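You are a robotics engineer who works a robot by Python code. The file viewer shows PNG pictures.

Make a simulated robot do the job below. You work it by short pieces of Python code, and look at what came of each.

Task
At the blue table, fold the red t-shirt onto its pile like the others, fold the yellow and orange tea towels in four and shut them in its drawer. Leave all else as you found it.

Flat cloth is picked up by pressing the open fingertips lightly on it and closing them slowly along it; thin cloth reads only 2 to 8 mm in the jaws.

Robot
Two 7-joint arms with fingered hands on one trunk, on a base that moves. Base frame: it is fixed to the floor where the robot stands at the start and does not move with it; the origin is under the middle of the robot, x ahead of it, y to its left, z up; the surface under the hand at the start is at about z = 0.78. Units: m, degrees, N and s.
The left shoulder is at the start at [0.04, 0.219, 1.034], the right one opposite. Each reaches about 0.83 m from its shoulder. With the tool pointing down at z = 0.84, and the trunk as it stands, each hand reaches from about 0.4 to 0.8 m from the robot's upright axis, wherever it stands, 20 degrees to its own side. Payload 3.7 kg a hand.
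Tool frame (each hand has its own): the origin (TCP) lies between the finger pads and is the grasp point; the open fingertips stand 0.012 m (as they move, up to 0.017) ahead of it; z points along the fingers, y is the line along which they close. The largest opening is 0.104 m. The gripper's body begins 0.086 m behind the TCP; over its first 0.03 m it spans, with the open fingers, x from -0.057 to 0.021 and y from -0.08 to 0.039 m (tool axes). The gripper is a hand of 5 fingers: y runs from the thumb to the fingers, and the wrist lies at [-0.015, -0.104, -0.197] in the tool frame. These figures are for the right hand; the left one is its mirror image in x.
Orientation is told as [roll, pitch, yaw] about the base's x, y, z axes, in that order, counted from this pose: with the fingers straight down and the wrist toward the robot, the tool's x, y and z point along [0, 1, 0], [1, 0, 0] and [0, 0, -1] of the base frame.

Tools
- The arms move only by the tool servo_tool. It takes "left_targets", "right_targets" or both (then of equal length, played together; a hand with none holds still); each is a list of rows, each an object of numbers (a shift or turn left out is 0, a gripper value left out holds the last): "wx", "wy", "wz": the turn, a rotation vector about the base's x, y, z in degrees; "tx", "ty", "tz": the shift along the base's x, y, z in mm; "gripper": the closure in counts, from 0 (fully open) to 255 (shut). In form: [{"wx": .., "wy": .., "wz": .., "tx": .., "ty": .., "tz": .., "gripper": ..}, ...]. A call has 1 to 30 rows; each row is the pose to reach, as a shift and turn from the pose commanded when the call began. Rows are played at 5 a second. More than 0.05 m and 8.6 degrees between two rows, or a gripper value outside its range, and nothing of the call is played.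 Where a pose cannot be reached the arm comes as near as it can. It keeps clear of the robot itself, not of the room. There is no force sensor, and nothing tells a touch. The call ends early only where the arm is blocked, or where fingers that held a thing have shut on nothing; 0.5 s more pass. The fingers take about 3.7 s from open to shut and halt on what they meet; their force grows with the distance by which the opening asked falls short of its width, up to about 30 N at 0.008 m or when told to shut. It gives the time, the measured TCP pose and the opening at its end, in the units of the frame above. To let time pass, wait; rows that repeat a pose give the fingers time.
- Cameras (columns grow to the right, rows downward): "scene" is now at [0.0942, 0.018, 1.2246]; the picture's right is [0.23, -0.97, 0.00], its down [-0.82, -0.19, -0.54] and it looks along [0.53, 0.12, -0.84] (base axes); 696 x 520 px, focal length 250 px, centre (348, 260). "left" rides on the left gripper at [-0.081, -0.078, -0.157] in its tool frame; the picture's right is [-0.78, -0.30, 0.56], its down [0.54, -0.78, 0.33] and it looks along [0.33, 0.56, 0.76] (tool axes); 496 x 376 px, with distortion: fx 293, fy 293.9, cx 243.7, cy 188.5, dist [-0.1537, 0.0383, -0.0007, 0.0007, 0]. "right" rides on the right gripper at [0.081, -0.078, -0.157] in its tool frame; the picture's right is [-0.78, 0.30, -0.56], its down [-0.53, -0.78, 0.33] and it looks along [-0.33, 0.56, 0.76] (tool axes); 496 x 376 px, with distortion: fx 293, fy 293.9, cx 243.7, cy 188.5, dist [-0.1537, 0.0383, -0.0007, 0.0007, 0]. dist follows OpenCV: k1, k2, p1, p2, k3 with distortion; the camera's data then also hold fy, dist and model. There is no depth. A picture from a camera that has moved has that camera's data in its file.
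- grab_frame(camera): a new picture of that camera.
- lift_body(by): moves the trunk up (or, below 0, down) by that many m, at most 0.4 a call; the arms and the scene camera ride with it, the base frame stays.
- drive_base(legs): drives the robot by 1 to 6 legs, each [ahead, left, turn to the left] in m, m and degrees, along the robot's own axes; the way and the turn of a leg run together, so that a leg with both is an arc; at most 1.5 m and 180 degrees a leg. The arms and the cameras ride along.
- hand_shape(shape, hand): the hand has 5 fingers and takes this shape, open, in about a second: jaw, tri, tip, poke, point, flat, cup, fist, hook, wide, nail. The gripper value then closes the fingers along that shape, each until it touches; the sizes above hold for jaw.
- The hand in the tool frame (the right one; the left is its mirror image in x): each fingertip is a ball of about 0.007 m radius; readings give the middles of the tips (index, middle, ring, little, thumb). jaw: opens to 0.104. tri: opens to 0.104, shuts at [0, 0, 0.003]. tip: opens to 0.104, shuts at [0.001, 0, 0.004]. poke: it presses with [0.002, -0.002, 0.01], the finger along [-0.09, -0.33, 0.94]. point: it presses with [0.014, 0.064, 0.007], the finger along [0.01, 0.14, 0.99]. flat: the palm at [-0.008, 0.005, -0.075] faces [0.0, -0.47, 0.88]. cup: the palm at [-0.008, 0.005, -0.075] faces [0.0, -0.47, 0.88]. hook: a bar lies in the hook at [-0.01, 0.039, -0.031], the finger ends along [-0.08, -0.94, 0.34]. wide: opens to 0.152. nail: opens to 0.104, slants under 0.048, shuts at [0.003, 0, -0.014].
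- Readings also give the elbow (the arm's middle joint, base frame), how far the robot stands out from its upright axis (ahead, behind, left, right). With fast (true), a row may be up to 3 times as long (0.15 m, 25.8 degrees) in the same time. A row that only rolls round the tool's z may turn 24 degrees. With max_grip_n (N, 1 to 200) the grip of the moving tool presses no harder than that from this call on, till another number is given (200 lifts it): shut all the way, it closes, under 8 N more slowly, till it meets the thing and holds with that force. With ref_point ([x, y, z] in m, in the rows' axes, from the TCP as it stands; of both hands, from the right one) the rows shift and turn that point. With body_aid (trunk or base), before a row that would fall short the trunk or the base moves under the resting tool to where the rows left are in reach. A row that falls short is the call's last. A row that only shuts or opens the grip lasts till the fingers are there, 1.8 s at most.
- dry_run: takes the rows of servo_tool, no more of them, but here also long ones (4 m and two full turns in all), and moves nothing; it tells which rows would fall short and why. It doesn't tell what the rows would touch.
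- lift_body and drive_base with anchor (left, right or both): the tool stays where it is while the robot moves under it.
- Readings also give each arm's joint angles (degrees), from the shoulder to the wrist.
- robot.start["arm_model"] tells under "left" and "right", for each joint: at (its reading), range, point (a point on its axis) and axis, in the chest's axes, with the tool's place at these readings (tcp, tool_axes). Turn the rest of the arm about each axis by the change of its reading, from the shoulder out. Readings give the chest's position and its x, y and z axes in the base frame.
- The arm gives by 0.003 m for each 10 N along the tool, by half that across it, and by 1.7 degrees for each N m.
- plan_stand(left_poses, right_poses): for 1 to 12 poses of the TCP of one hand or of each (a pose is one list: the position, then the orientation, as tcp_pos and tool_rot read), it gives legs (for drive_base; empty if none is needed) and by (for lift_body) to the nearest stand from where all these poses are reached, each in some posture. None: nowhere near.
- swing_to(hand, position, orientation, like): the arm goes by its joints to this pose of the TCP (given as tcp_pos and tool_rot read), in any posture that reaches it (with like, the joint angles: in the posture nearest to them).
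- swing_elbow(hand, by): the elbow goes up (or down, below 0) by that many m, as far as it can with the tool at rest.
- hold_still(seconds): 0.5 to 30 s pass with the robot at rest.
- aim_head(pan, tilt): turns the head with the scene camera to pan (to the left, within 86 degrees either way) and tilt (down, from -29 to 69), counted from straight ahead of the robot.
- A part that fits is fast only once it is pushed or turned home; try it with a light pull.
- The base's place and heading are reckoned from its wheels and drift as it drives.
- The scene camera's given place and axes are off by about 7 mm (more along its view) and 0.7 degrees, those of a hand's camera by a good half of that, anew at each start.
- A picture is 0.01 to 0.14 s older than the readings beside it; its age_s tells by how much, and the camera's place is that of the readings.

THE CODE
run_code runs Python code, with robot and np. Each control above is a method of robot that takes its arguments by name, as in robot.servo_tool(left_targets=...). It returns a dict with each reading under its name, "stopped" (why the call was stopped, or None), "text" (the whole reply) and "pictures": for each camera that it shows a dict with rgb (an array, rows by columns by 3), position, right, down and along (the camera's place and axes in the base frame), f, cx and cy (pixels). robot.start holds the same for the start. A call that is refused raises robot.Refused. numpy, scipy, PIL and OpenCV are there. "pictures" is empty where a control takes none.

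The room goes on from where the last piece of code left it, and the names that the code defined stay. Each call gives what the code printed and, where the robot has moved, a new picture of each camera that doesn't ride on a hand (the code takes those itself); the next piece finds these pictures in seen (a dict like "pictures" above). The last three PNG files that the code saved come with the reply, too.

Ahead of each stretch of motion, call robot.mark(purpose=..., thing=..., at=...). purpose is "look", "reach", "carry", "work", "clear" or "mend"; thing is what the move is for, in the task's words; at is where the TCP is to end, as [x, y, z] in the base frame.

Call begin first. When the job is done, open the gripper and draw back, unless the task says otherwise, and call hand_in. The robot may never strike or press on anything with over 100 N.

Request:
begin()

```text
The code runs in /workdir/runs/start0.
time_s: 0.0
left_tcp_pos: [0.4987, 0.3171, 0.8215]
left_tool_rot: [-0.1, -0.2, 0.1]
left_gripper_width: 0.1035
left_shape: jaw
left_fingertips: [[-0.0067, 0.058, 0.0028], [0.0105, 0.0589, 0.0034], [0.0271, 0.0596, 0.0001], [0.0429, 0.0572, -0.018], [-0.0001, -0.0585, 0.0027]]
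left_joint angles: [33.4, 48.9, -15.9, 113.2, 44.7, -90.6, 27.6]
left_elbow: [0.173, 0.4543, 0.8669]
right_tcp_pos: [0.5273, -0.1179, 0.8904]
right_tool_rot: [0.1, -0.1, -0.4]
right_gripper_width: 0.1038
right_shape: jaw
right_fingertips: [[0.0061, 0.058, 0.0032], [-0.011, 0.0596, 0.0038], [-0.0277, 0.0588, 0.0001], [-0.043, 0.0572, -0.0188], [-0.0006, -0.0595, 0.0015]]
right_joint angles: [74.2, 32.9, -59.4, 107.4, -131.8, 98.0, -120.3]
right_elbow: [0.308, -0.3772, 0.9691]
trunk travel left (down, up): [-0.271, 0.2]
robot x, y, heading: [0.0015, 0.0064, -0.2]
stands out: [0.6, 0.41, 0.53, 0.45]
chest position: [0.0018, 0.0007, 1.0337]
chest axes: [[1.0, 0.0, -0.0016], [0.0, 1.0, -0.0008], [0.0016, 0.0008, 1.0]]
head pan, tilt: [13.3, 57.2]
at 0 s; pictures: scene
```

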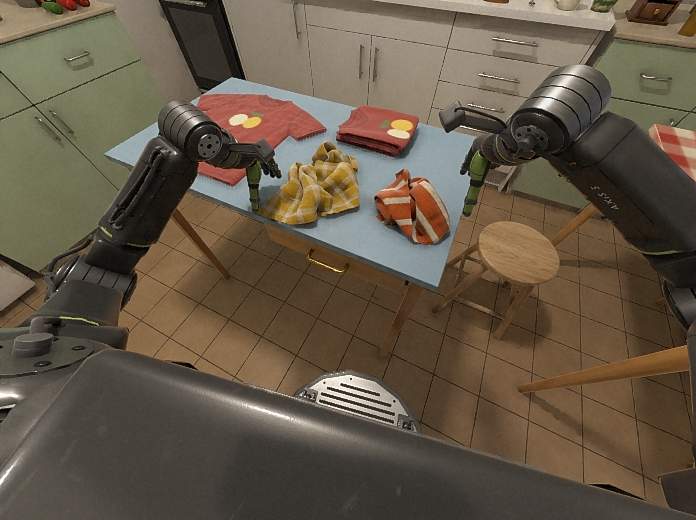

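```python
import json, cv2
from PIL import Image
print(robot.start.keys())
for k,v in robot.start.items():
    if k not in ('pictures','text'):
        print(k, v)
print(robot.start['text'])
pics={}
for c in ['scene','left','right']:
    r=robot.grab_frame(camera=c)
    p=r['pictures'][c]
    pics[c]=p
    print(c,{k:v for k,v in p.items() if k!='rgb'})
    im=Image.fromarray(p['rgb'])
    s=2
    im.resize((im.width*s,im.height*s),Image.LANCZOS).save(f'{c}0.png')
print([m for m in dir(robot) if not m.startswith('_')])
```

```text
dict_keys(['stopped', 'text', 'time_s', 'left_tcp_pos', 'left_tool_rot', 'left_gripper_width', 'left_shape', 'left_fingertips', 'left_joint angles', 'left_elbow', 'right_tcp_pos', 'right_tool_rot', 'right_gripper_width', 'right_shape', 'right_fingertips', 'right_joint angles', 'right_elbow', 'trunk travel left (down, up)', 'robot x, y, heading', 'stands out', 'chest position', 'chest axes', 'head pan, tilt', 'pictures', 'arm_model'])
stopped None
time_s 0.0
left_tcp_pos [0.4987, 0.3171, 0.8215]
left_tool_rot [-0.1, -0.2, 0.1]
left_gripper_width 0.1035
left_shape jaw
left_fingertips [[-0.0067, 0.058, 0.0028], [0.0105, 0.0589, 0.0034], [0.0271, 0.0596, 0.0001], [0.0429, 0.0572, -0.018], [-0.0001, -0.0585, 0.0027]]
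left_joint angles [33.4, 48.9, -15.9, 113.2, 44.7, -90.6, 27.6]
left_elbow [0.173, 0.4543, 0.8669]
right_tcp_pos [0.5273, -0.1179, 0.8904]
right_tool_rot [0.1, -0.1, -0.4]
right_gripper_width 0.1038
right_shape jaw
right_fingertips [[0.0061, 0.058, 0.0032], [-0.011, 0.0596, 0.0038], [-0.0277, 0.0588, 0.0001], [-0.043, 0.0572, -0.0188], [-0.0006, -0.0595, 0.0015]]
right_joint angles [74.2, 32.9, -59.4, 107.4, -131.8, 98.0, -120.3]
right_elbow [0.308, -0.3772, 0.9691]
trunk travel left (down, up) [-0.271, 0.2]
robot x, y, heading [0.0015, 0.0064, -0.2]
stands out [0.6, 0.41, 0.53, 0.45]
chest position [0.0018, 0.0007, 1.0337]
chest axes [[1.0, 0.0, -0.0016], [0.0, 1.0, -0.0008], [0.0016, 0.0008, 1.0]]
head pan, tilt [13.3, 57.2]
arm_model {'left': {'at': [33.4, 48.87, -15.87, 113.24, 44.74, -90.55, 27.64], 'range': [[-66.0, 170.0], [-23.0, 147.0], [-147.0, 147.0], [2.0, 144.0], [-164.0, 164.0], [-115.0, 115.0], [-172.0, 172.0]], 'point': [[0.0383, 0.1498, 0.0008], [0.0383, 0.2183, 0.0008], [0.0729, 0.29, -0.0513], [0.1718, 0.4538, -0.1658], [0.2511, 0.4228, -0.1219], [0.3901, 0.3307, -0.0132], [0.4235, 0.3307, -0.0569]], 'axis': [[0.0, -1.0, -0.0008], [0.834, -0.0004, 0.5518], [-0.363, -0.7536, 0.548], [0.1718, -0.6321, -0.7556], [-0.6982, 0.4629, -0.546], [-0.3672, -0.8864, -0.282], [-0.6078, -0.0009, 0.7941]], 'slides': [False, False, False, False, False, False, False], 'tcp': [0.4961, 0.3158, -0.2096], 'tool_axes': [[-0.0014, 1.0, 0.0001], [1.0, 0.0014, 0.0075], [0.0075, 0.0001, -1.0]]}, 'right': {'at': [74.24, 32.85, -59.39, 107.38, -131.84, 98.0, -120.26], 'range': [[-66.0, 170.0], [-23.0, 147.0], [-147.0, 147.0], [2.0, 144.0], [-164.0, 164.0], [-115.0, 115.0], [-172.0, 172.0]], 'point': [[0.0383, -0.1514, 0.0005], [0.0383, -0.2199, 0.0005], [0.1153, -0.2716, -0.0211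], [0.3066, -0.3775, -0.0643], [0.3554, -0.3037, -0.0275], [0.4189, -0.1342, 0.0554], [0.4522, -0.1343, 0.0116]], 'axis': [[0.0, -1.0, -0.0008], [-0.27, 0.0008, -0.9629], [0.8089, -0.5423, -0.2272], [-0.0336, -0.4285, 0.9029], [0.3186, 0.8517, 0.416], [-0.6834, 0.5106, -0.5219], [0.6061, -0.0017, -0.7954]], 'slides': [False, False, False, False, False, False, False], 'tcp': [0.5245, -0.1193, -0.1413], 'tool_axes': [[0.0071, 1.0, 0.0033], [1.0, -0.0071, 0.0054], [0.0055, 0.0033, -1.0]]}}
time_s: 0.0
left_tcp_pos: [0.4987, 0.3171, 0.8215]
left_tool_rot: [-0.1, -0.2, 0.1]
left_gripper_width: 0.1035
left_shape: jaw
left_fingertips: [[-0.0067, 0.058, 0.0028], [0.0105, 0.0589, 0.0034], [0.0271, 0.0596, 0.0001], [0.0429, 0.0572, -0.018], [-0.0001, -0.0585, 0.0027]]
left_joint angles: [33.4, 48.9, -15.9, 113.2, 44.7, -90.6, 27.6]
left_elbow: [0.173, 0.4543, 0.8669]
right_tcp_pos: [0.5273, -0.1179, 0.8904]
right_tool_rot: [0.1, -0.1, -0.4]
right_gripper_width: 0.1038
right_shape: jaw
right_fingertips: [[0.0061, 0.058, 0.0032], [-0.011, 0.0596, 0.0038], [-0.0277, 0.0588, 0.0001], [-0.043, 0.0572, -0.0188], [-0.0006, -0.0595, 0.0015]]
right_joint angles: [74.2, 32.9, -59.4, 107.4, -131.8, 98.0, -120.3]
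right_elbow: [0.308, -0.3772, 0.9691]
trunk travel left (down, up): [-0.271, 0.2]
robot x, y, heading: [0.0015, 0.0064, -0.2]
stands out: [0.6, 0.41, 0.53, 0.45]
chest position: [0.0018, 0.0007, 1.0337]
chest axes: [[1.0, 0.0, -0.0016], [0.0, 1.0, -0.0008], [0.0016, 0.0008, 1.0]]
head pan, tilt: [13.3, 57.2]
scene {'position': array([0.0942, 0.018 , 1.2246]), 'right': array([ 2.300e-01, -9.732e-01,  4.000e-04]), 'down': array([-0.8187, -0.1937, -0.5405]), 'along': array([ 0.5261,  0.124 , -0.8413]), 'f': 249.7, 'cx': 348.0, 'cy': 260.0, 'age_s': 0.109}
left {'position': array([0.4209, 0.2354, 0.9784]), 'right': array([-0.293 , -0.7775, -0.5565]), 'down': array([-0.7757,  0.5336, -0.337 ]), 'along': array([ 0.559 ,  0.3328, -0.7595]), 'f': 293.0, 'cx': 243.7, 'cy': 188.5, 'fy': 293.9, 'dist': array([-0.1537,  0.0383, -0.0007,  0.0007,  0.    ]), 'model': 'radial', 'age_s': 0.093}
right {'position': array([ 0.4501, -0.0364,  1.0485]), 'right': array([ 0.2887, -0.7792,  0.5565]), 'down': array([-0.7802, -0.5283, -0.335 ]), 'along': array([ 0.555 , -0.3375, -0.7604]), 'f': 293.0, 'cx': 243.7, 'cy': 188.5, 'fy': 293.9, 'dist': array([-0.1537,  0.0383, -0.0007,  0.0007,  0.    ]), 'model': 'radial', 'age_s': 0.106}
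['Refused', 'start']
at 0 s; pictures: scene0.png, left0.png, right0.png
```

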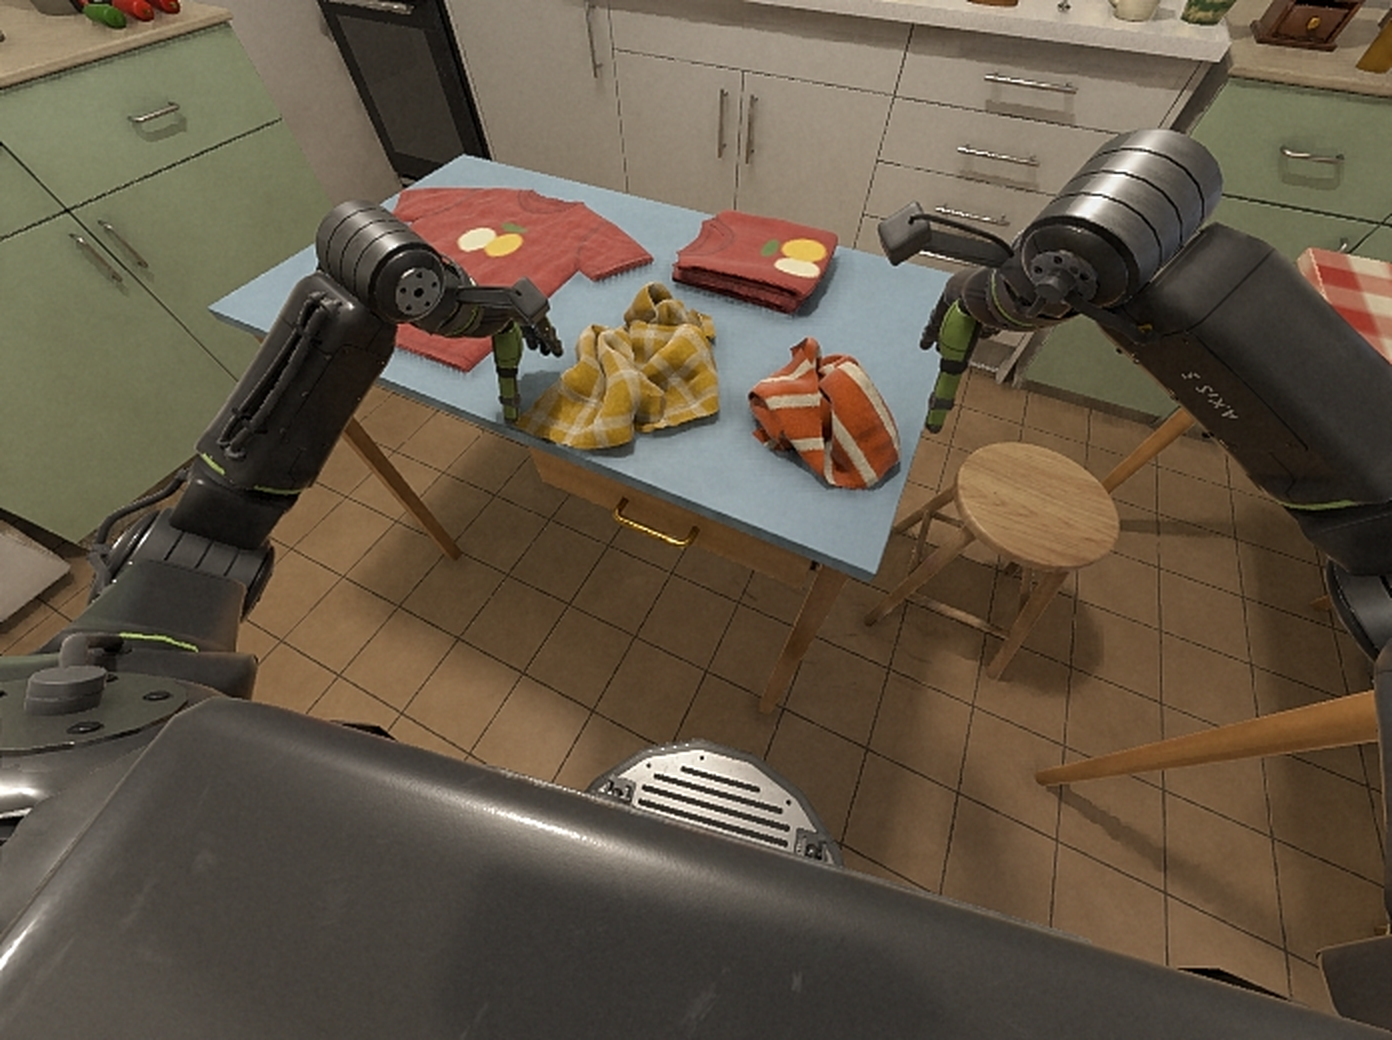

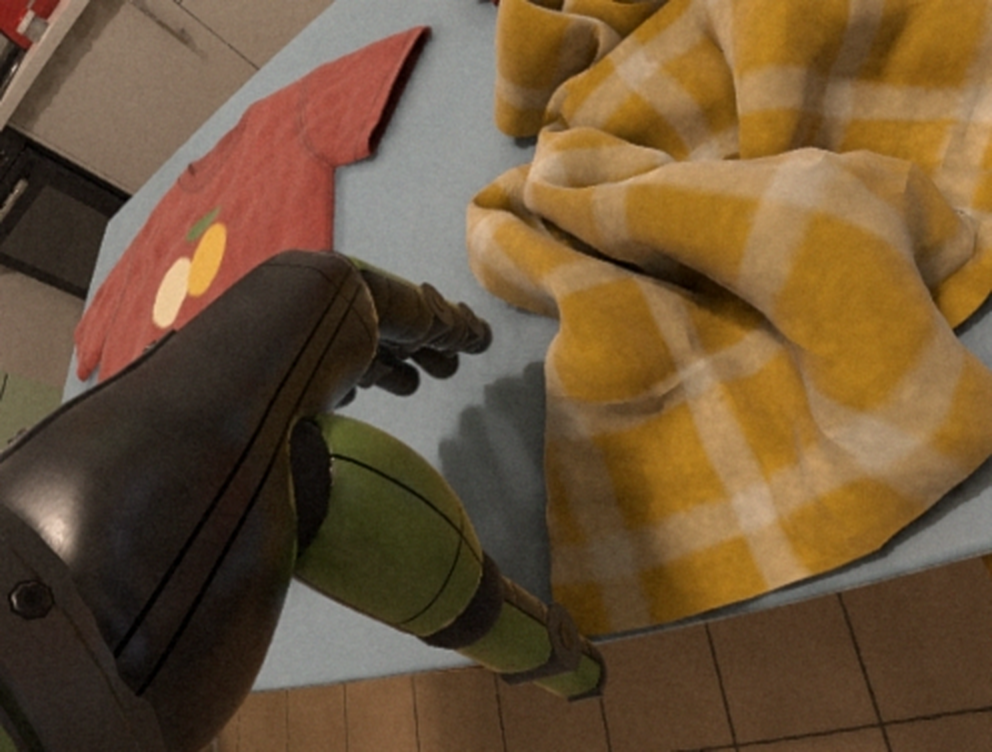

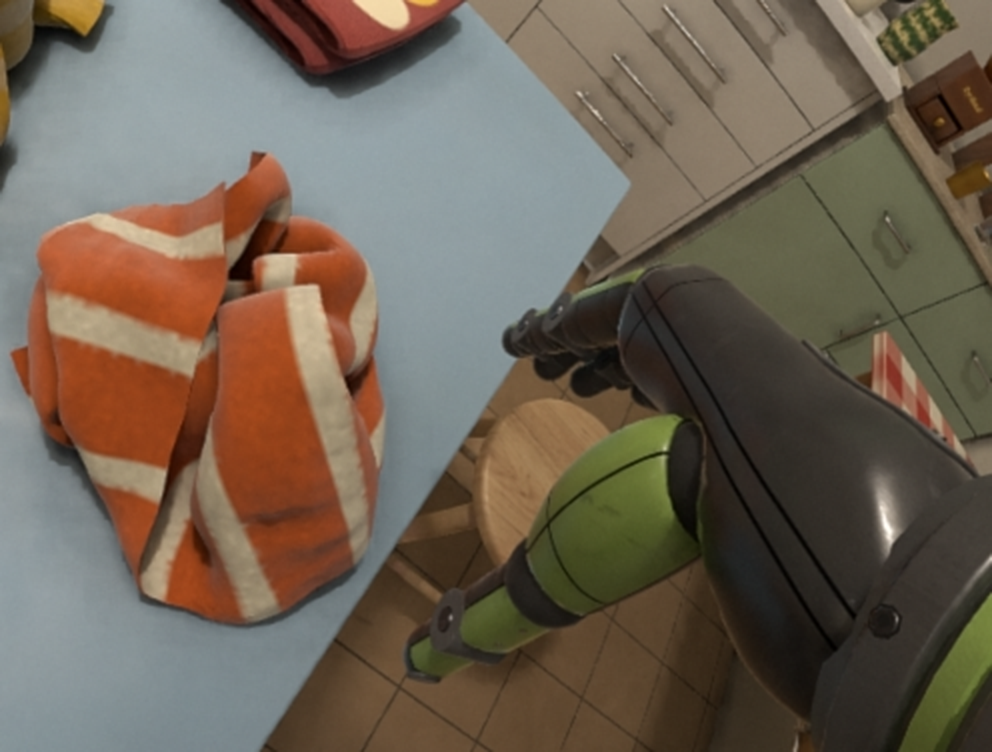

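```python
from scipy.spatial.transform import Rotation as R
from PIL import ImageDraw
ZT=0.78
def cam_R(p): return np.array([p['right'],p['down'],p['along']],float)
def Kd(p):
    K=np.array([[p['f'],0,p['cx']],[0,p.get('fy',p['f']),p['cy']],[0,0,1]],float)
    d=np.array(p.get('dist',np.zeros(5)),float)
    return K,d
def ray(p,u,v):
    K,d=Kd(p)
    n=cv2.undistortPointsIter(np.array([[[u,v]]],float),K,d,None,None,(cv2.TERM_CRITERIA_COUNT|cv2.TERM_CRITERIA_EPS,50,1e-9))[0,0]
    r=cam_R(p).T@np.array([n[0],n[1],1.0])
    return np.array(p['position'],float), r/np.linalg.norm(r)
def bp(p,u,v,z=None):
    z=ZT if z is None else z
    o,r=ray(p,u,v); return o+r*(z-o[2])/r[2]
def proj(p,P):
    P=np.asarray(P,float); sh=P.shape[:-1]; P=P.reshape(-1,3)
    c=(P-np.array(p['position']))@cam_R(p).T
    K,d=Kd(p)
    x=c[:,0]/c[:,2]; y=c[:,1]/c[:,2]; r2=x*x+y*y
    f=1+d[0]*r2+d[1]*r2**2+d[4]*r2**3
    xd=x*f+2*d[2]*x*y+d[3]*(r2+2*x*x); yd=y*f+d[2]*(r2+2*y*y)+2*d[3]*x*y
    uv=np.stack([K[0,0]*xd+K[0,2],K[1,1]*yd+K[1,2]],-1)
    uv[c[:,2]<=0.01]=-1e4
    return uv.reshape(sh+(2,))
def tri(obs):
    A=np.zeros((3,3));b=np.zeros(3); L=[]
    for p,u,v in obs:
        o,r=ray(p,u,v); M=np.eye(3)-np.outer(r,r); A+=M;b+=M@o; L.append((o,M))
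    X=np.linalg.solve(A,b)
    return X,[float(np.linalg.norm(M@(X-o))) for o,M in L]
def ortho(p,xr,yr,z=None,res=0.001,grid=0.05,name=None,marks=()):
    z=ZT if z is None else z
    xs=np.arange(xr[1],xr[0],-res); ys=np.arange(yr[1],yr[0],-res)
    X,Y=np.meshgrid(xs,ys,indexing='ij')
    uv=proj(p,np.stack([X,Y,np.full_like(X,z)],-1)).astype(np.float32)
    im=cv2.remap(np.ascontiguousarray(p['rgb']),uv[...,0],uv[...,1],cv2.INTER_CUBIC)
    I=Image.fromarray(im).convert('RGBA'); O=Image.new('RGBA',I.size,(0,0,0,0)); D=ImageDraw.Draw(O)
    if grid:
        for gx in np.arange(np.ceil(xr[0]/grid)*grid,xr[1],grid):
            r=(xr[1]-gx)/res; D.line([(0,r),(I.width,r)],fill=(255,255,255,70)); D.text((2,r-11),f'{gx:.2f}',fill=(255,255,0,255))
        for gy in np.arange(np.ceil(yr[0]/grid)*grid,yr[1],grid):
            c=(yr[1]-gy)/res; D.line([(c,0),(c,I.height)],fill=(255,255,255,70)); D.text((c+2,2),f'{gy:.2f}',fill=(0,255,255,255))
    for m in marks:
        c=(yr[1]-m[1])/res; r=(xr[1]-m[0])/res
        D.ellipse([c-4,r-4,c+4,r+4],outline=(0,255,0,255))
    I=Image.alpha_composite(I,O).convert('RGB')
    if name: I.save(name)
    return I
def crop(p,box,s,name,marks=()):
    im=Image.fromarray(p['rgb']).crop(box); im=im.resize((im.width*s,im.height*s),Image.BICUBIC)
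    D=ImageDraw.Draw(im)
    step=20 if (box[2]-box[0])<260 else 50
    for u in range((box[0]//step+1)*step,box[2],step):
        D.line([((u+.5-box[0])*s,0),((u+.5-box[0])*s,8)],fill=(0,255,255)); D.text(((u+.5-box[0])*s+2,8),str(u),fill=(0,255,255))
    for v in range((box[1]//step+1)*step,box[3],step):
        D.line([(0,(v+.5-box[1])*s),(8,(v+.5-box[1])*s)],fill=(255,255,0)); D.text((10,(v+.5-box[1])*s-5),str(v),fill=(255,255,0))
    for m in marks:
        u,v=proj(p,m); c=(u+.5-box[0])*s; r=(v+.5-box[1])*s
        D.ellipse([c-4,r-4,c+4,r+4],outline=(0,255,0))
    im.save(name)
ortho(pics['scene'],(0.3,1.15),(-0.3,1.15),name='o.png')
crop(pics['scene'],(320,90,440,170),10,'c1.png')
crop(pics['scene'],(240,190,460,320),6,'c2.png')
for uv in [(104.5,153.5),(232,77.5),(437.5,286)]:
    print(bp(pics['scene'],*uv))
print(bp(pics['right'],315,91))
```

```text
[0.56777918 0.85869976 0.78      ]
[1.10761132 0.73270946 0.78      ]
[ 0.35344468 -0.10337239  0.78      ]
[ 0.92223861 -0.22271405  0.78      ]
at 0 s; pictures: o.png, c1.png, c2.png
```

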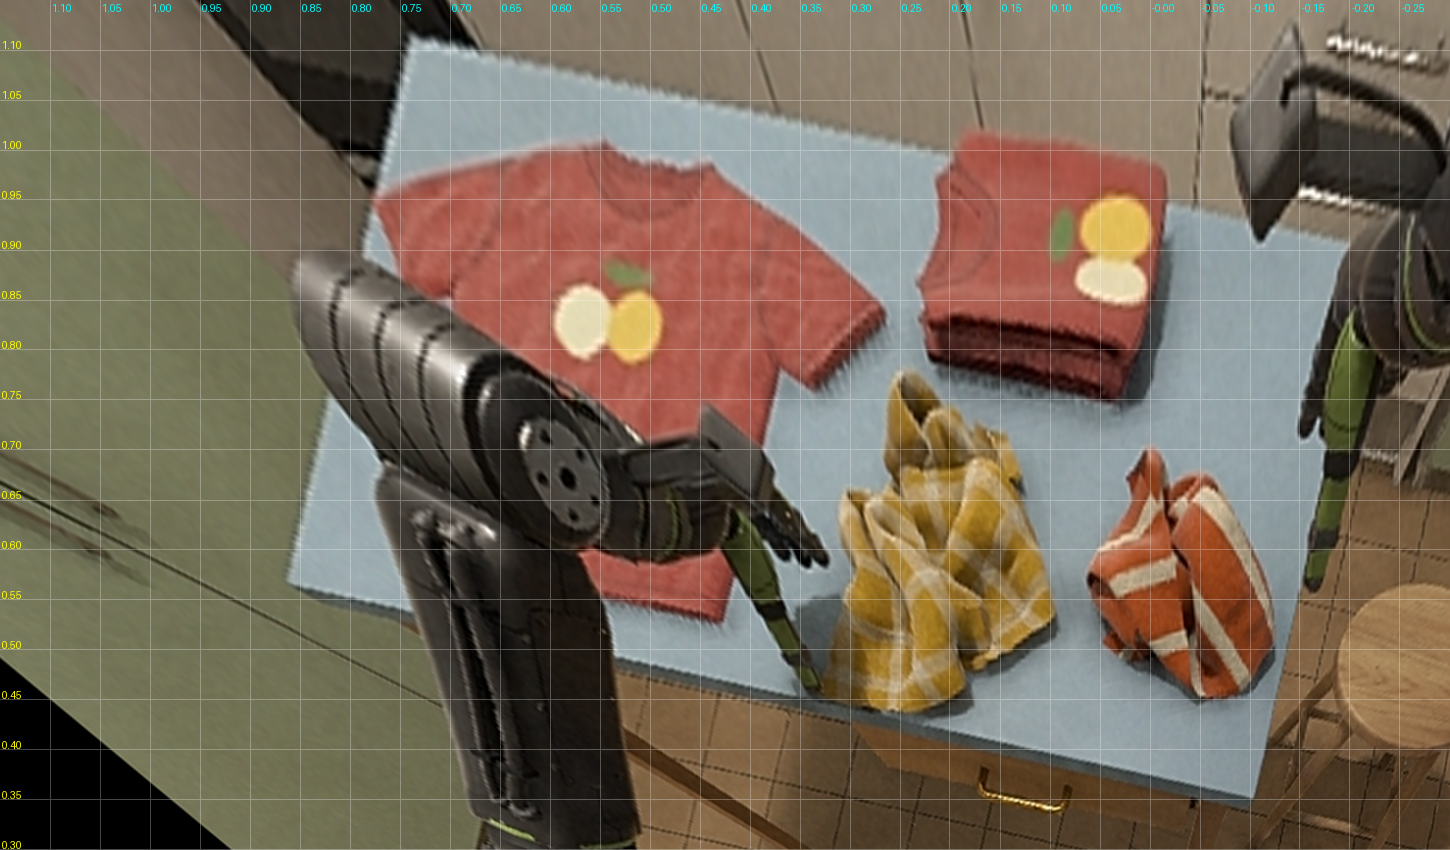

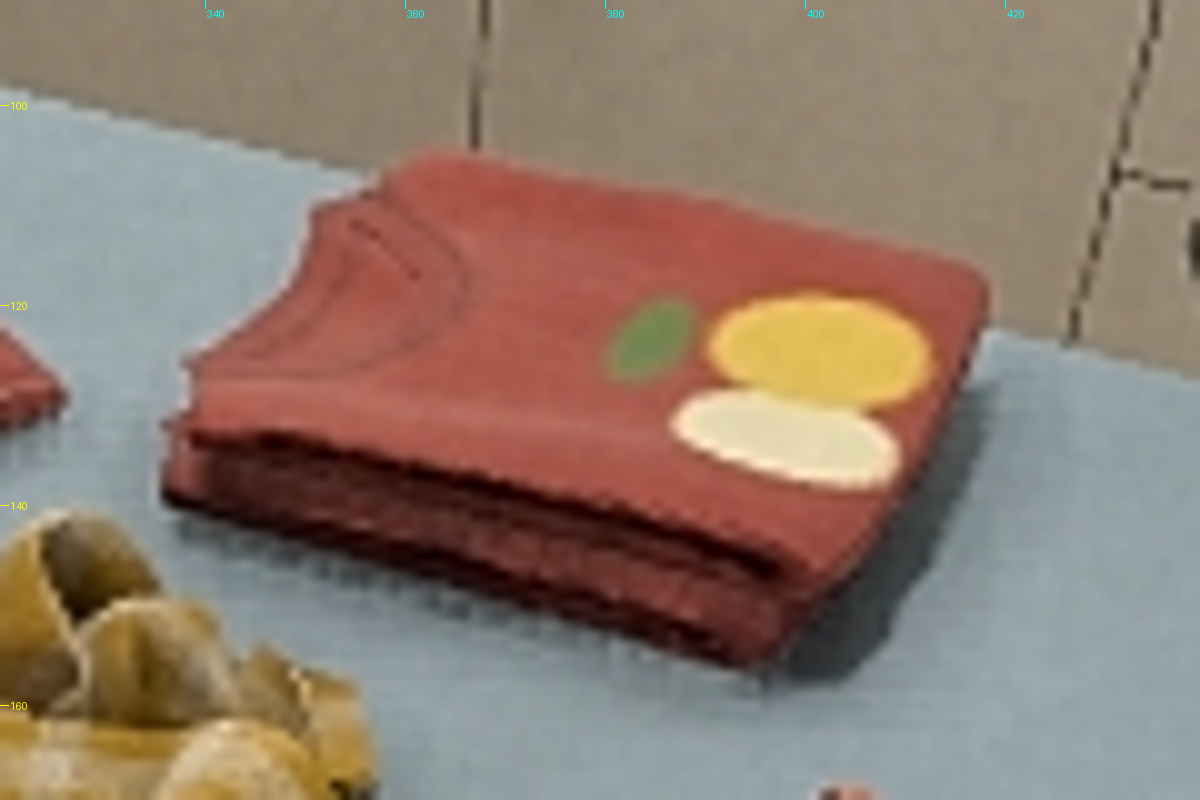

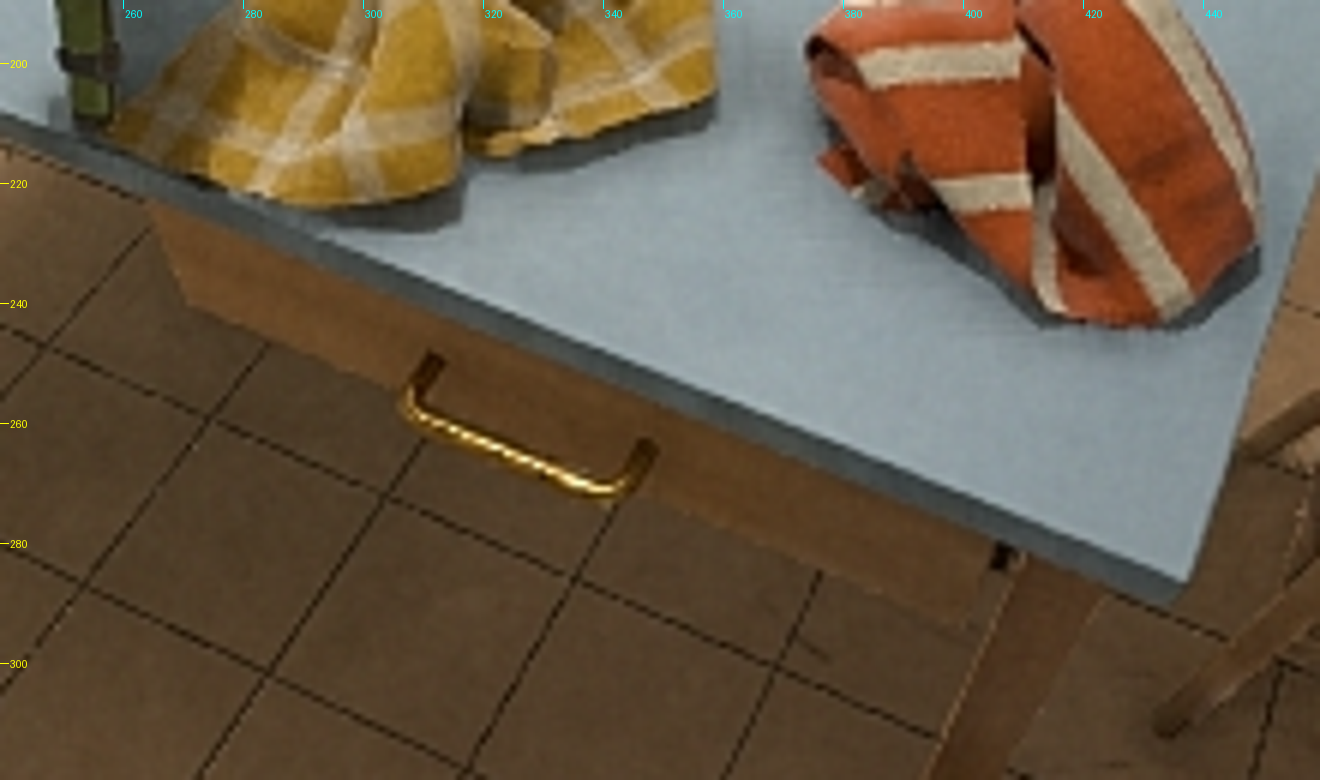

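```python
ortho(pics['scene'],(-0.4,2.0),(-1.2,2.0),z=0.0,res=0.0025,grid=0.2,name='floor.png')
AM=robot.start['arm_model']
R0=np.array([[0,1,0],[1,0,0],[0,0,-1.0]]).T
def rpy2R(rpy): return R.from_euler('xyz',rpy,degrees=True).as_matrix()@R0
def R2rpy(M): return R.from_matrix(M@R0.T).as_euler('xyz',degrees=True)
def fk(h,q):
    m=AM[h]; Rm=np.eye(3); t=np.zeros(3); pts=[];axs=[]
    for i in range(7):
        a=np.array(m['axis'][i]);a/=np.linalg.norm(a); p=np.array(m['point'][i])
        pts.append(Rm@p+t); axs.append(Rm@a)
        Ri=R.from_rotvec(a*np.radians(q[i]-m['at'][i])).as_matrix()
        t=Rm@(p-Ri@p)+t; Rm=Rm@Ri
    return Rm@np.array(m['tcp'])+t, Rm@np.array(m['tool_axes']).T, np.array(pts), np.array(axs)
for h in ['left','right']:
    p,M,pts,axs=fk(h,[0]*7); print(h,p.round(3),'\n',M.round(2),'\n',pts.round(3),'\n',axs.round(2))
# table corner triangulation & table height
print(pics['scene']['rgb'].shape)
crop(pics['left'],(0,0,260,220),5,'c1.png')
crop(pics['right'],(90,0,330,120),6,'c2.png')
```

```text
left [ 0.005  0.204 -0.83 ] 
 [[-0.   0.8 -0.6]
 [ 1.   0.   0. ]
 [ 0.  -0.6 -0.8]] 
 [[ 0.038  0.15   0.001]
 [ 0.038  0.218  0.001]
 [ 0.038  0.218 -0.094]
 [ 0.059  0.219 -0.316]
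 [ 0.039  0.219 -0.41 ]
 [ 0.039  0.219 -0.609]
 [ 0.039  0.219 -0.664]] 
 [[ 0. -1. -0.]
 [ 1.  0.  0.]
 [-0. -0.  1.]
 [ 0. -1. -0.]
 [-0. -0.  1.]
 [ 0. -1. -0.]
 [-0. -0.  1.]]
right [ 0.005 -0.204 -0.83 ] 
 [[ 0.   0.8 -0.6]
 [ 1.   0.   0. ]
 [ 0.  -0.6 -0.8]] 
 [[ 0.038 -0.151  0.   ]
 [ 0.038 -0.22   0.   ]
 [ 0.039 -0.22  -0.095]
 [ 0.059 -0.22  -0.317]
 [ 0.039 -0.22  -0.41 ]
 [ 0.039 -0.219 -0.61 ]
 [ 0.04  -0.219 -0.665]] 
 [[ 0. -1. -0.]
 [-1.  0. -0.]
 [ 0.  0. -1.]
 [-0. -1. -0.]
 [ 0.  0. -1.]
 [-0. -1. -0.]
 [ 0.  0. -1.]]
(520, 696, 3)
at 0 s; pictures: floor.png, c1.png, c2.png
```

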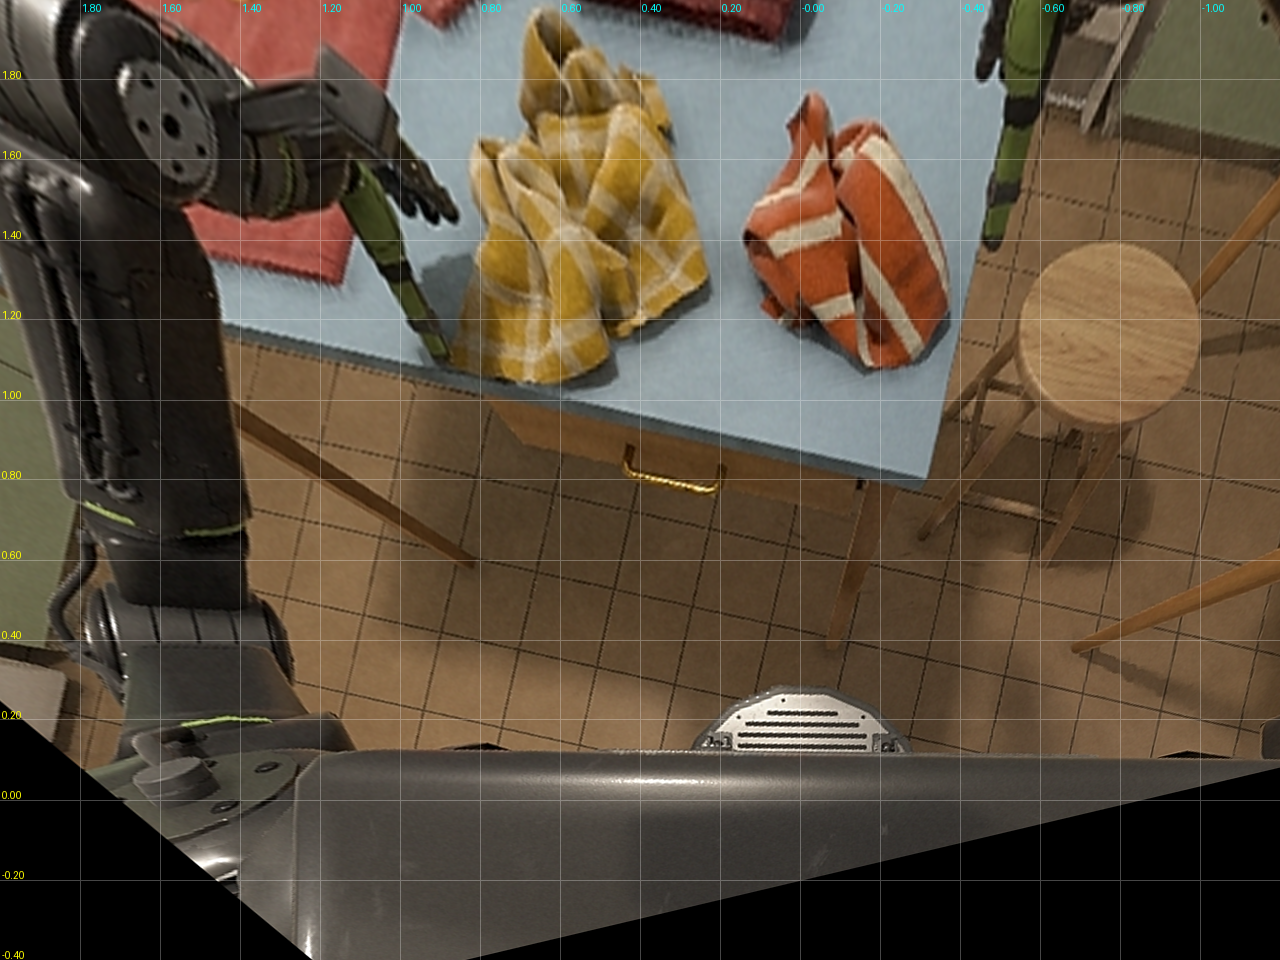

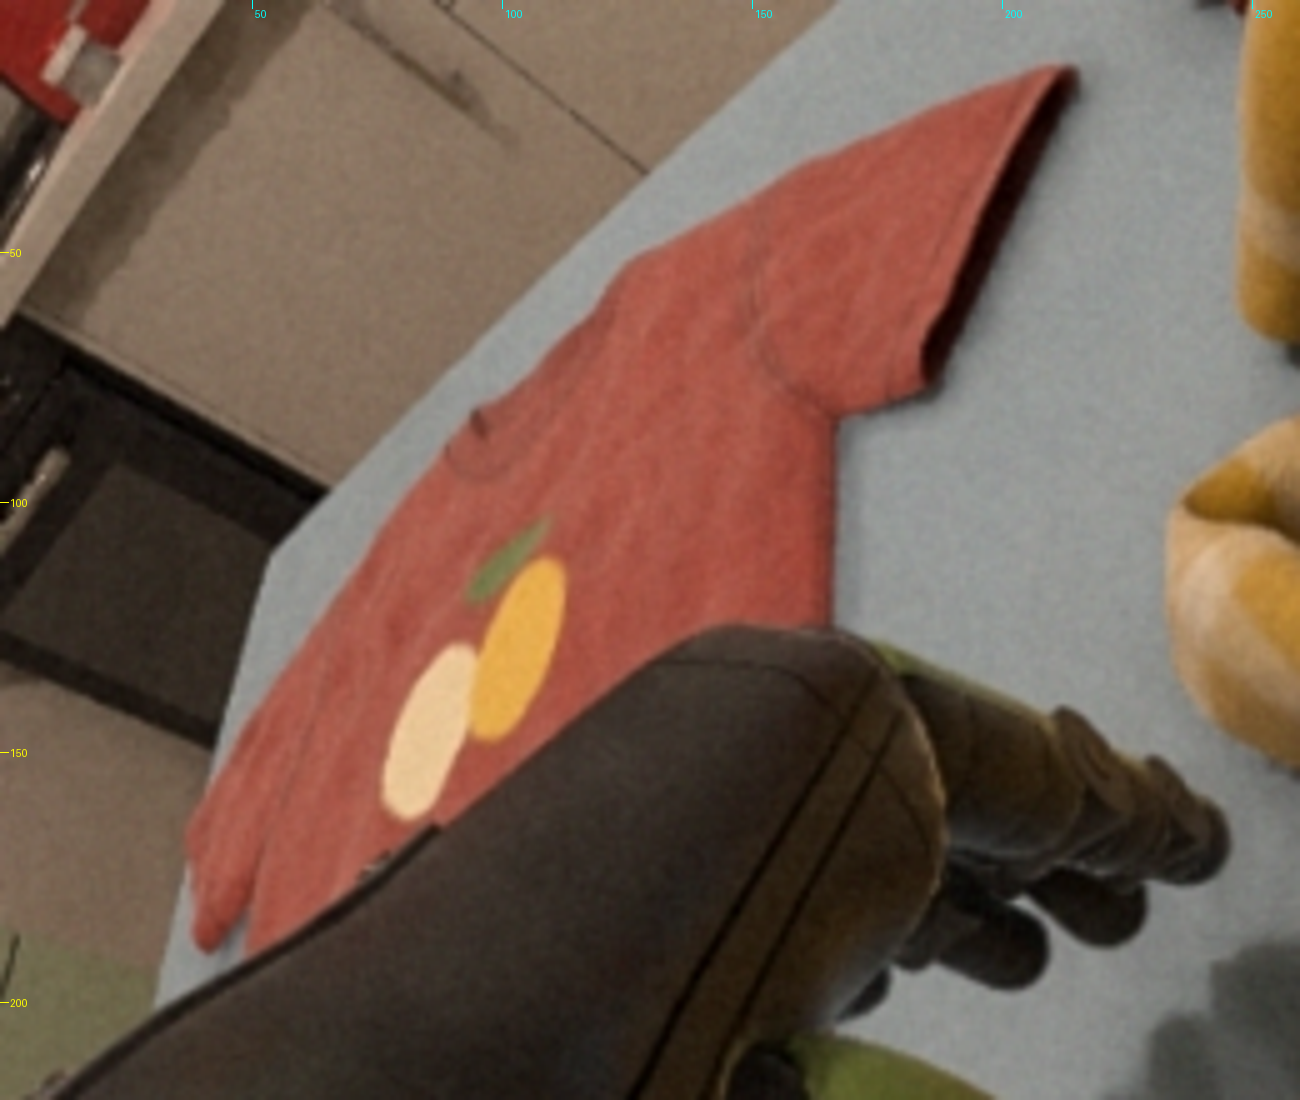

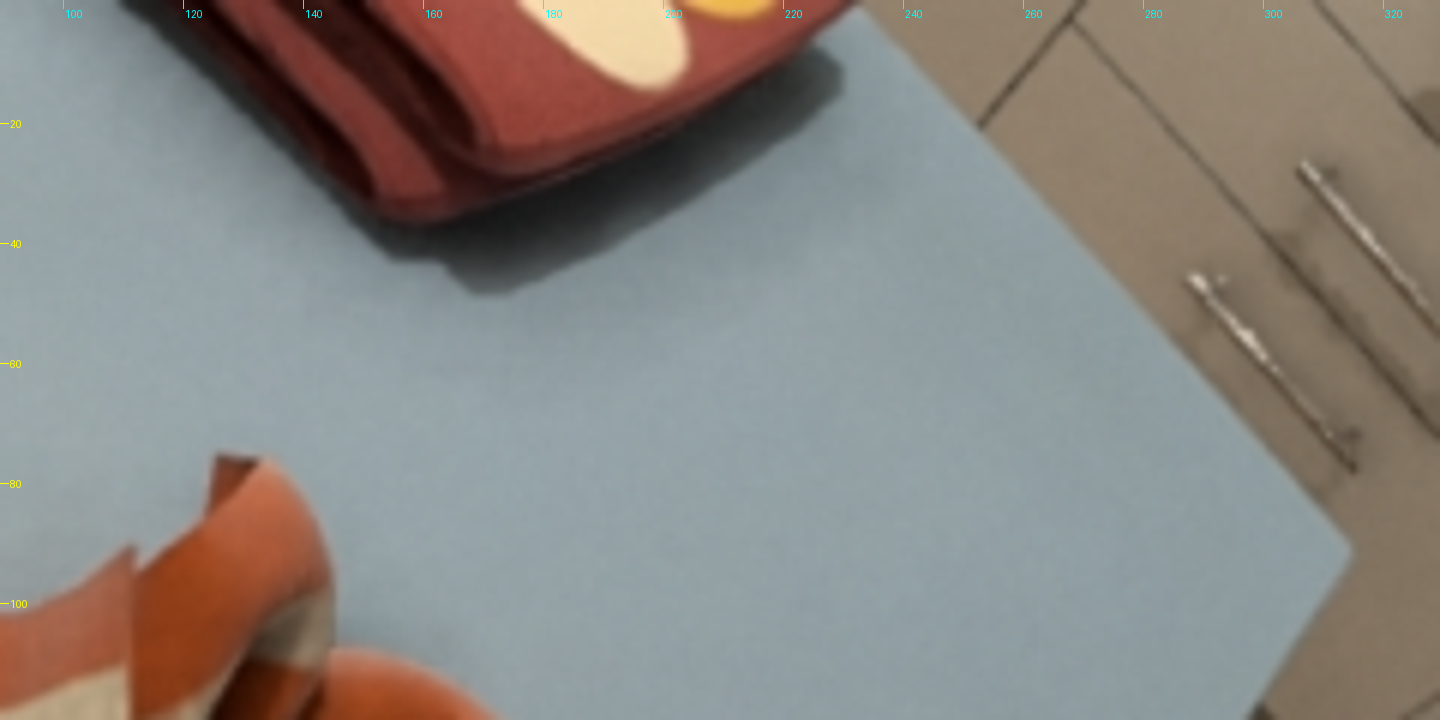

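```python
S,Lp,Rp=pics['scene'],pics['left'],pics['right']
print('sleeve tip',tri([(S,326,129.3),(Lp,214.5,13.5)]))
print('armpit',tri([(S,289.5,135),(Lp,166.3,82.5)]))
print('far-left corner',tri([(S,232,77.5),(Lp,53.5,109.5)]))
print('orange corner',tri([(S,375.5,215.8),(Rp,5.5,175.5)]))
print('pile print white end',tri([(S,409,136.5),(Rp,201.5,13)]))
from scipy.optimize import least_squares
def ik(h,p,M,q0,w=0.02):
    rg=np.array(AM[h]['range'])
    q0=np.clip(np.array(q0,float),rg[:,0]+2.01,rg[:,1]-2.01)
    def f(q):
        pp,MM,_,_=fk(h,q)
        return np.r_[(pp-p)*1000,R.from_matrix(MM@M.T).as_rotvec()*200,(q-q0)*w]
    s=least_squares(f,q0,bounds=(rg[:,0]+2,rg[:,1]-2),max_nfev=60)
    e=f(s.x); return s.x,np.linalg.norm(e[:3]),np.degrees(np.linalg.norm(e[3:6])/200)
# table edges from the scene picture
def edge_pts(p,a,b,n=25,hw=4):
    a=np.array(a,float);b=np.array(b,float);t=(b-a)/np.linalg.norm(b-a);nn=np.array([-t[1],t[0]])
    g=p['rgb'].astype(np.float32); sc=g[...,2]; out=[]
    for s in np.linspace(0,1,n):
        c=a+(b-a)*s; ds=np.linspace(-hw,hw,8*hw+1); P=(c[None]+ds[:,None]*nn[None]).astype(np.float32)
        v=cv2.remap(sc,P[None,:,0],P[None,:,1],cv2.INTER_LINEAR)[0]; gr=np.abs(np.convolve(np.gradient(v),np.ones(5)/5,'same')); i=np.argmax(gr[2:-2])+2
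        out.append(P[i])
    return np.array(out)
def fitline(p,pts,z=None):
    P=np.array([bp(p,*q,z)[:2] for q in pts]); c=P.mean(0); u,s,vt=np.linalg.svd(P-c); return c,vt[0],np.abs((P-c)@vt[1]).max()
for nm,p,a,b in [('near',S,(300,229),(432,284)),('right',S,(440,279),(459,218)),('far',S,(238,79),(350,105)),('left',S,(108,151),(155,124)),('nearL',Lp,(320,319),(490,278)),('rightR',Rp,(140,364),(310,99)),('farR',Rp,(238,7),(310,85))]:
    c,d,e=fitline(p,edge_pts(p,a,b)); print(nm,c.round(4),np.degrees(np.arctan2(d[1],d[0])).round(2),round(e,4))
```

```text
sleeve tip (array([0.82677868, 0.26331696, 0.79085043]), [0.003979829685126673, 0.003979829685126469])
armpit (array([0.75417047, 0.35685159, 0.80132137]), [0.004749829911702818, 0.004749829911702827])
far-left corner (array([1.0346712 , 0.6828232 , 0.81149923]), [0.0012818233909911282, 0.0012818233909911987])
orange corner (array([0.52456875, 0.05117589, 0.76512823]), [0.0018691811940357865, 0.001869181194035728])
pile print white end (array([0.83016216, 0.00631006, 0.80279226]), [0.005451171817759132, 0.005451171817758896])
near [0.3866 0.0524] -102.55 0.0009
right [ 0.4548 -0.1256] -12.17 0.0011
far [1.0513 0.4559] -102.55 0.0033
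left [0.6615 0.8425] -12.51 0.0015
nearL [0.4331 0.2512] -102.06 0.001
rightR [ 0.6106 -0.157 ] -12.13 0.0046
farR [ 0.9471 -0.1158] -102.66 0.0006
at 0 s; pictures: none, as the robot has not moved
```

```python
from scipy.spatial.transform import Slerp
TH=-12.4; TO=np.array([0.354,-0.103])
def Rz(a): return R.from_euler('z',a,degrees=True).as_matrix()
def T2B(u,v,z=None):
    p=Rz(TH)@np.array([u,v,0.]); return np.array([TO[0]+p[0],TO[1]+p[1],ZT if z is None else z])
def B2T(P):
    p=Rz(-TH)@np.array([P[0]-TO[0],P[1]-TO[1],0.]); return np.array([p[0],p[1],P[2] if len(P)>2 else ZT])
def orthoT(p,ur=(-0.1,0.65),vr=(-0.1,1.1),z=None,res=0.001,grid=0.05,name=None,marks=()):
    q=dict(p); Rm=Rz(-TH); q['position']=B2T(p['position'])
    for k in ('right','down','along'): q[k]=Rm@np.array(p[k])
    return ortho(q,ur,vr,z,res,grid,name,marks)
state={'last':robot.start}
CMD={}
def sync(r,hands=('left','right')):
    for h in hands: CMD[h]=(np.array(r[h+'_tcp_pos'],float),rpy2R(r[h+'_tool_rot']))
sync(robot.start)
def mkrows(h,poses):
    p0,M0=CMD[h]; rows=[]
    for p,M,g in poses:
        w=R.from_matrix(M@M0.T).as_rotvec(degrees=True); t=(np.array(p)-p0)*1000
        d=dict(wx=float(w[0]),wy=float(w[1]),wz=float(w[2]),tx=float(t[0]),ty=float(t[1]),tz=float(t[2]))
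        if g is not None: d['gripper']=float(np.clip(g,0,255))
        rows.append(d)
    return rows
def dry(L=None,Rr=None,show=True):
    kw={}
    if L: kw['left_targets']=mkrows('left',L)
    if Rr: kw['right_targets']=mkrows('right',Rr)
    try:
        r=robot.dry_run(**kw)
    except robot.Refused as e:
        print('refused',e); return None
    if show: print(r['text'])
    return r
def Ry(a): return R.from_euler('y',a,degrees=True).as_matrix()
def Rx(a): return R.from_euler('x',a,degrees=True).as_matrix()
def ori(yaw=0,tilt=0,roll=0):  # tilt>0: fingers swing toward tool +y (away from the wrist)
    return Rz(yaw)@Ry(-tilt)@Rx(roll)@R0
d=0.22
for lift in (0.1,0.2):
    def seq(s):
        return [((d+0.46,s*0.15,0.86-lift),ori(-s*15),None),((d+0.46,s*0.15,0.795-lift),ori(-s*15),None),((d+0.47,s*0.15,1.0-lift),ori(-s*15,20),None),((d+0.52,s*0.15,1.26-lift),ori(-s*15,60),None),((d+0.3,s*0.15,1.03-lift),ori(-s*15,40),None),((d+0.1,s*0.15,0.81-lift),ori(-s*30,10),None)]
    print('lift',lift); r=dry(seq(1),seq(-1))
print(r.keys())
```

```text
lift 0.1
left hand would fall short: row 6 (row 6: joint 4 at its end (1 is at the shoulder); short by 0.112 m and 12.0 degrees; the last pose is in reach with the trunk moved by 0.05 m; with body_aid the robot looks for a place from which the rows are in reach)
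right hand would fall short: row 6 (row 6: joint 4, 5 at its end (1 is at the shoulder); short by 0.112 m and 12.0 degrees; the last pose is in reach with the trunk moved by 0.05 m; with body_aid the robot looks for a place from which the rows are in reach)
left fingertips at the last pose, as now bent (base frame): [[0.366, 0.115, 0.718], [0.376, 0.129, 0.718], [0.384, 0.144, 0.722], [0.386, 0.16, 0.74], [0.269, 0.178, 0.699]]
right fingertips at the last pose, as now bent (base frame): [[0.366, -0.117, 0.718], [0.376, -0.131, 0.717], [0.383, -0.146, 0.721], [0.386, -0.162, 0.74], [0.269, -0.18, 0.699]]
lift 0.2
right hand would fall short: row 5 (row 5: joint 5, 7 at its end (1 is at the shoulder); short by 0.056 m and 4.0 degrees; another posture of the arm reaches the last pose; with body_aid the robot looks for a place from which the rows are in reach)
left fingertips at the last pose, as now bent (base frame): [[0.366, 0.115, 0.618], [0.376, 0.129, 0.618], [0.384, 0.144, 0.622], [0.386, 0.16, 0.64], [0.269, 0.178, 0.599]]
right fingertips at the last pose, as now bent (base frame): [[0.366, -0.117, 0.618], [0.376, -0.131, 0.617], [0.383, -0.146, 0.621], [0.386, -0.162, 0.64], [0.269, -0.18, 0.599]]
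dict_keys(['stopped', 'text', 'right hand would fall short', 'left fingertips at the last pose, as now bent (base frame)', 'right fingertips at the last pose, as now bent (base frame)', 'pictures'])
at 0 s; pictures: scene
```

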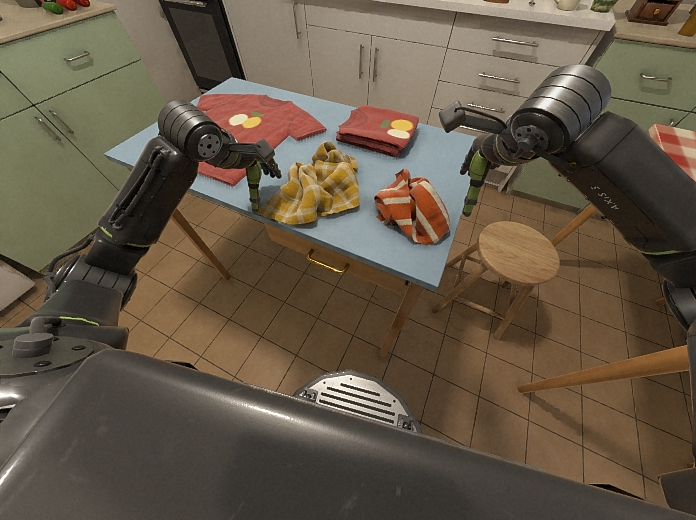

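```python
qL=np.array(AM['left']['at'])
def rel(x,y,z,lift): return np.array([x,y,z-1.034-lift])
for nm,(x,y,z,yaw,tilt) in {'grasp':(0.68,0.15,0.795,-15,0),'grasp0':(0.68,0.15,0.795,0,0),'top':(0.74,0.15,1.26,-15,60),'mid':(0.52,0.15,1.03,-15,40),'end':(0.32,0.15,0.81,-30,10),'end60':(0.32,0.15,0.81,-60,0),'y90':(0.5,0.1,0.795,-90,0),'y90far':(0.65,0.1,0.795,-90,0),'y+45':(0.5,0.3,0.795,45,0)}.items():
    for lift in (0.05,0.2):
        q,e,er=ik('left',rel(x,y,z,lift),ori(yaw,tilt),qL)
        print(nm,lift,q.round(0),round(e,1),round(er,1),'elbow',(fk('left',q)[2][3]+[0,0,1.034+lift]).round(2))
```

```text
grasp 0.05 [ 58.  14. -35.  58.  34. -68.   6.] 0.0 0.0 elbow [0.31 0.28 0.93]
grasp 0.2 [ 53.   6. -34.  33.  33. -43.  -4.] 0.0 0.0 elbow [0.3  0.24 1.06]
grasp0 0.05 [ 57.  12. -37.  60.  23. -72.  25.] 0.0 0.0 elbow [0.31 0.27 0.93]
grasp0 0.2 [ 52.   6. -38.  37.  19. -47.  23.] 0.0 0.0 elbow [0.3  0.24 1.05]
top 0.05 [ 81.  16. -25.  70.  29. -44.  11.] 0.0 0.0 elbow [0.34 0.3  1.05]
top 0.2 [ 59.  18. -24.  81.  21. -33.  14.] 0.0 0.0 elbow [0.31 0.31 1.1 ]
mid 0.05 [ 41.  34. -21. 132.  24. -77.  31.] 0.0 0.0 elbow [0.23 0.39 0.89]
mid 0.2 [ 14.  31. -21. 127.   8. -51.  28.] 0.0 0.0 elbow [0.12 0.38 0.97]
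end 0.05 [  1.  44. -15. 142.  42. -74.  16.] 24.7 5.8 elbow [0.06 0.44 0.85]
end 0.2 [-15.  44. -30. 128.  12. -45.  22.] 0.0 0.0 elbow [-0.    0.43  1.  ]
end60 0.05 [ 16.  51. -24. 138.  64. -78.  -4.] 0.0 0.0 elbow [0.11 0.46 0.89]
end60 0.2 [  5.  51. -38. 121.  51. -53. -15.] 0.0 0.0 elbow [0.07 0.46 1.03]
y90 0.05 [ 46.  20. -30.  82.  71. -94. -54.] 0.0 0.0 elbow [0.27 0.32 0.89]
y90 0.2 [ 37.  16. -32.  65.  66. -80. -72.] 0.0 0.0 elbow [0.24 0.3  1.  ]
y90far 0.05 [ 78.   1. -33.   8.  70. -81. -91.] 10.0 3.2 elbow [0.35 0.21 1.04]
y90far 0.2 [  66.    2.  -63.    8.  100.  -62. -100.] 29.5 8.6 elbow [0.33 0.21 1.12]
y+45 0.05 [  32.   33.  -27.  109.    9. -108.   66.] 0.0 0.0 elbow [0.2  0.38 0.86]
y+45 0.2 [ 20.  28. -29.  93.  -1. -85.  72.] 0.0 0.0 elbow [0.15 0.36 0.97]
at 0 s; pictures: none, as the robot has not moved
```

```python
robot.mark(purpose='reach',thing='red t-shirt',at=[0.5,0.317,1.01])
r=robot.lift_body(by=0.19); print(r['text']); sync(r)
robot.mark(purpose='look',thing='the way to the red t-shirt',at=list(r['left_tcp_pos']))
r=robot.aim_head(pan=65,tilt=50); print(r['stopped'])
```

```text
time_s: 2.8
left_tcp_pos: [0.4994, 0.3167, 1.0106]
left_tool_rot: [-0.1, -0.1, 0.1]
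left_gripper_width: 0.1035
left_shape: jaw
left_fingertips: [[-0.0067, 0.058, 0.0028], [0.0105, 0.0589, 0.0034], [0.0271, 0.0596, 0.0001], [0.0429, 0.0572, -0.018], [-0.0001, -0.0585, 0.0027]]
left_joint angles: [33.2, 49.0, -16.0, 113.4, 44.8, -90.4, 27.9]
left_elbow: [0.172, 0.455, 1.058]
right_tcp_pos: [0.5276, -0.1176, 1.0789]
right_tool_rot: [0.0, 0.0, -0.4]
right_gripper_width: 0.1038
right_shape: jaw
right_fingertips: [[0.0061, 0.058, 0.0032], [-0.011, 0.0596, 0.0038], [-0.0277, 0.0588, 0.0001], [-0.043, 0.0572, -0.0188], [-0.0006, -0.0595, 0.0015]]
right_joint angles: [74.0, 32.8, -59.4, 107.7, -132.0, 98.2, -120.1]
right_elbow: [0.308, -0.377, 1.159]
trunk travel left (down, up): [-0.461, 0.01]
robot x, y, heading: [0.0015, 0.0064, -0.2]
stands out: [0.6, 0.3, 0.53, 0.45]
chest position: [0.0032, 0.001, 1.2242]
chest axes: [[1.0, 0.0, -0.0027], [0.0, 1.0, -0.0008], [0.0027, 0.0008, 1.0]]
head pan, tilt: [13.3, 57.2]
None
at 4 s; pictures: scene
```

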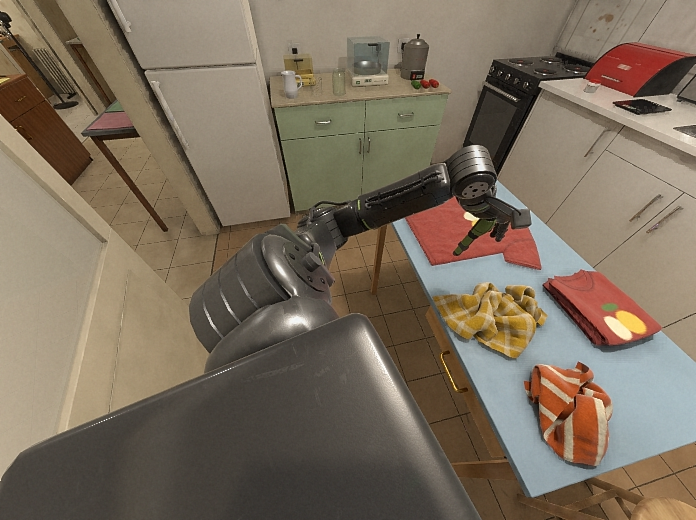

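```python
S2=seen['scene']
print({k:v for k,v in S2.items() if k!='rgb'})
orthoT(S2,(-1.6,0.8),(-0.4,2.4),z=0.0,res=0.0025,grid=0.2,name='floor.png')
orthoT(S2,name='o.png')
for uv in [(190,305),(218,232),(288,218),(375,292)]:
    print(uv,B2T(bp(S2,*uv,0)).round(3))
# vertical baseline triangulation of table corners
print(tri([(S,437.5,286),(S2,531,497)]))
```

```text
{'position': array([0.0586, 0.0755, 1.4247]), 'right': array([ 0.9052, -0.4251, -0.002 ]), 'down': array([-0.3277, -0.6949, -0.6401]), 'along': array([ 0.2707,  0.58  , -0.7683]), 'f': 249.7, 'cx': 348.0, 'cy': 260.0, 'age_s': 0.087}
(190, 305) [-1.147  1.127  0.   ]
(218, 232) [-1.041  1.798  0.   ]
(288, 218) [-0.469  1.845  0.   ]
(375, 292) [0.047 0.956 0.   ]
(array([ 0.33572111, -0.09677426,  0.81121976]), [0.0018644822508682673, 0.001864482250868192])
at 4 s; pictures: floor.png, o.png
```

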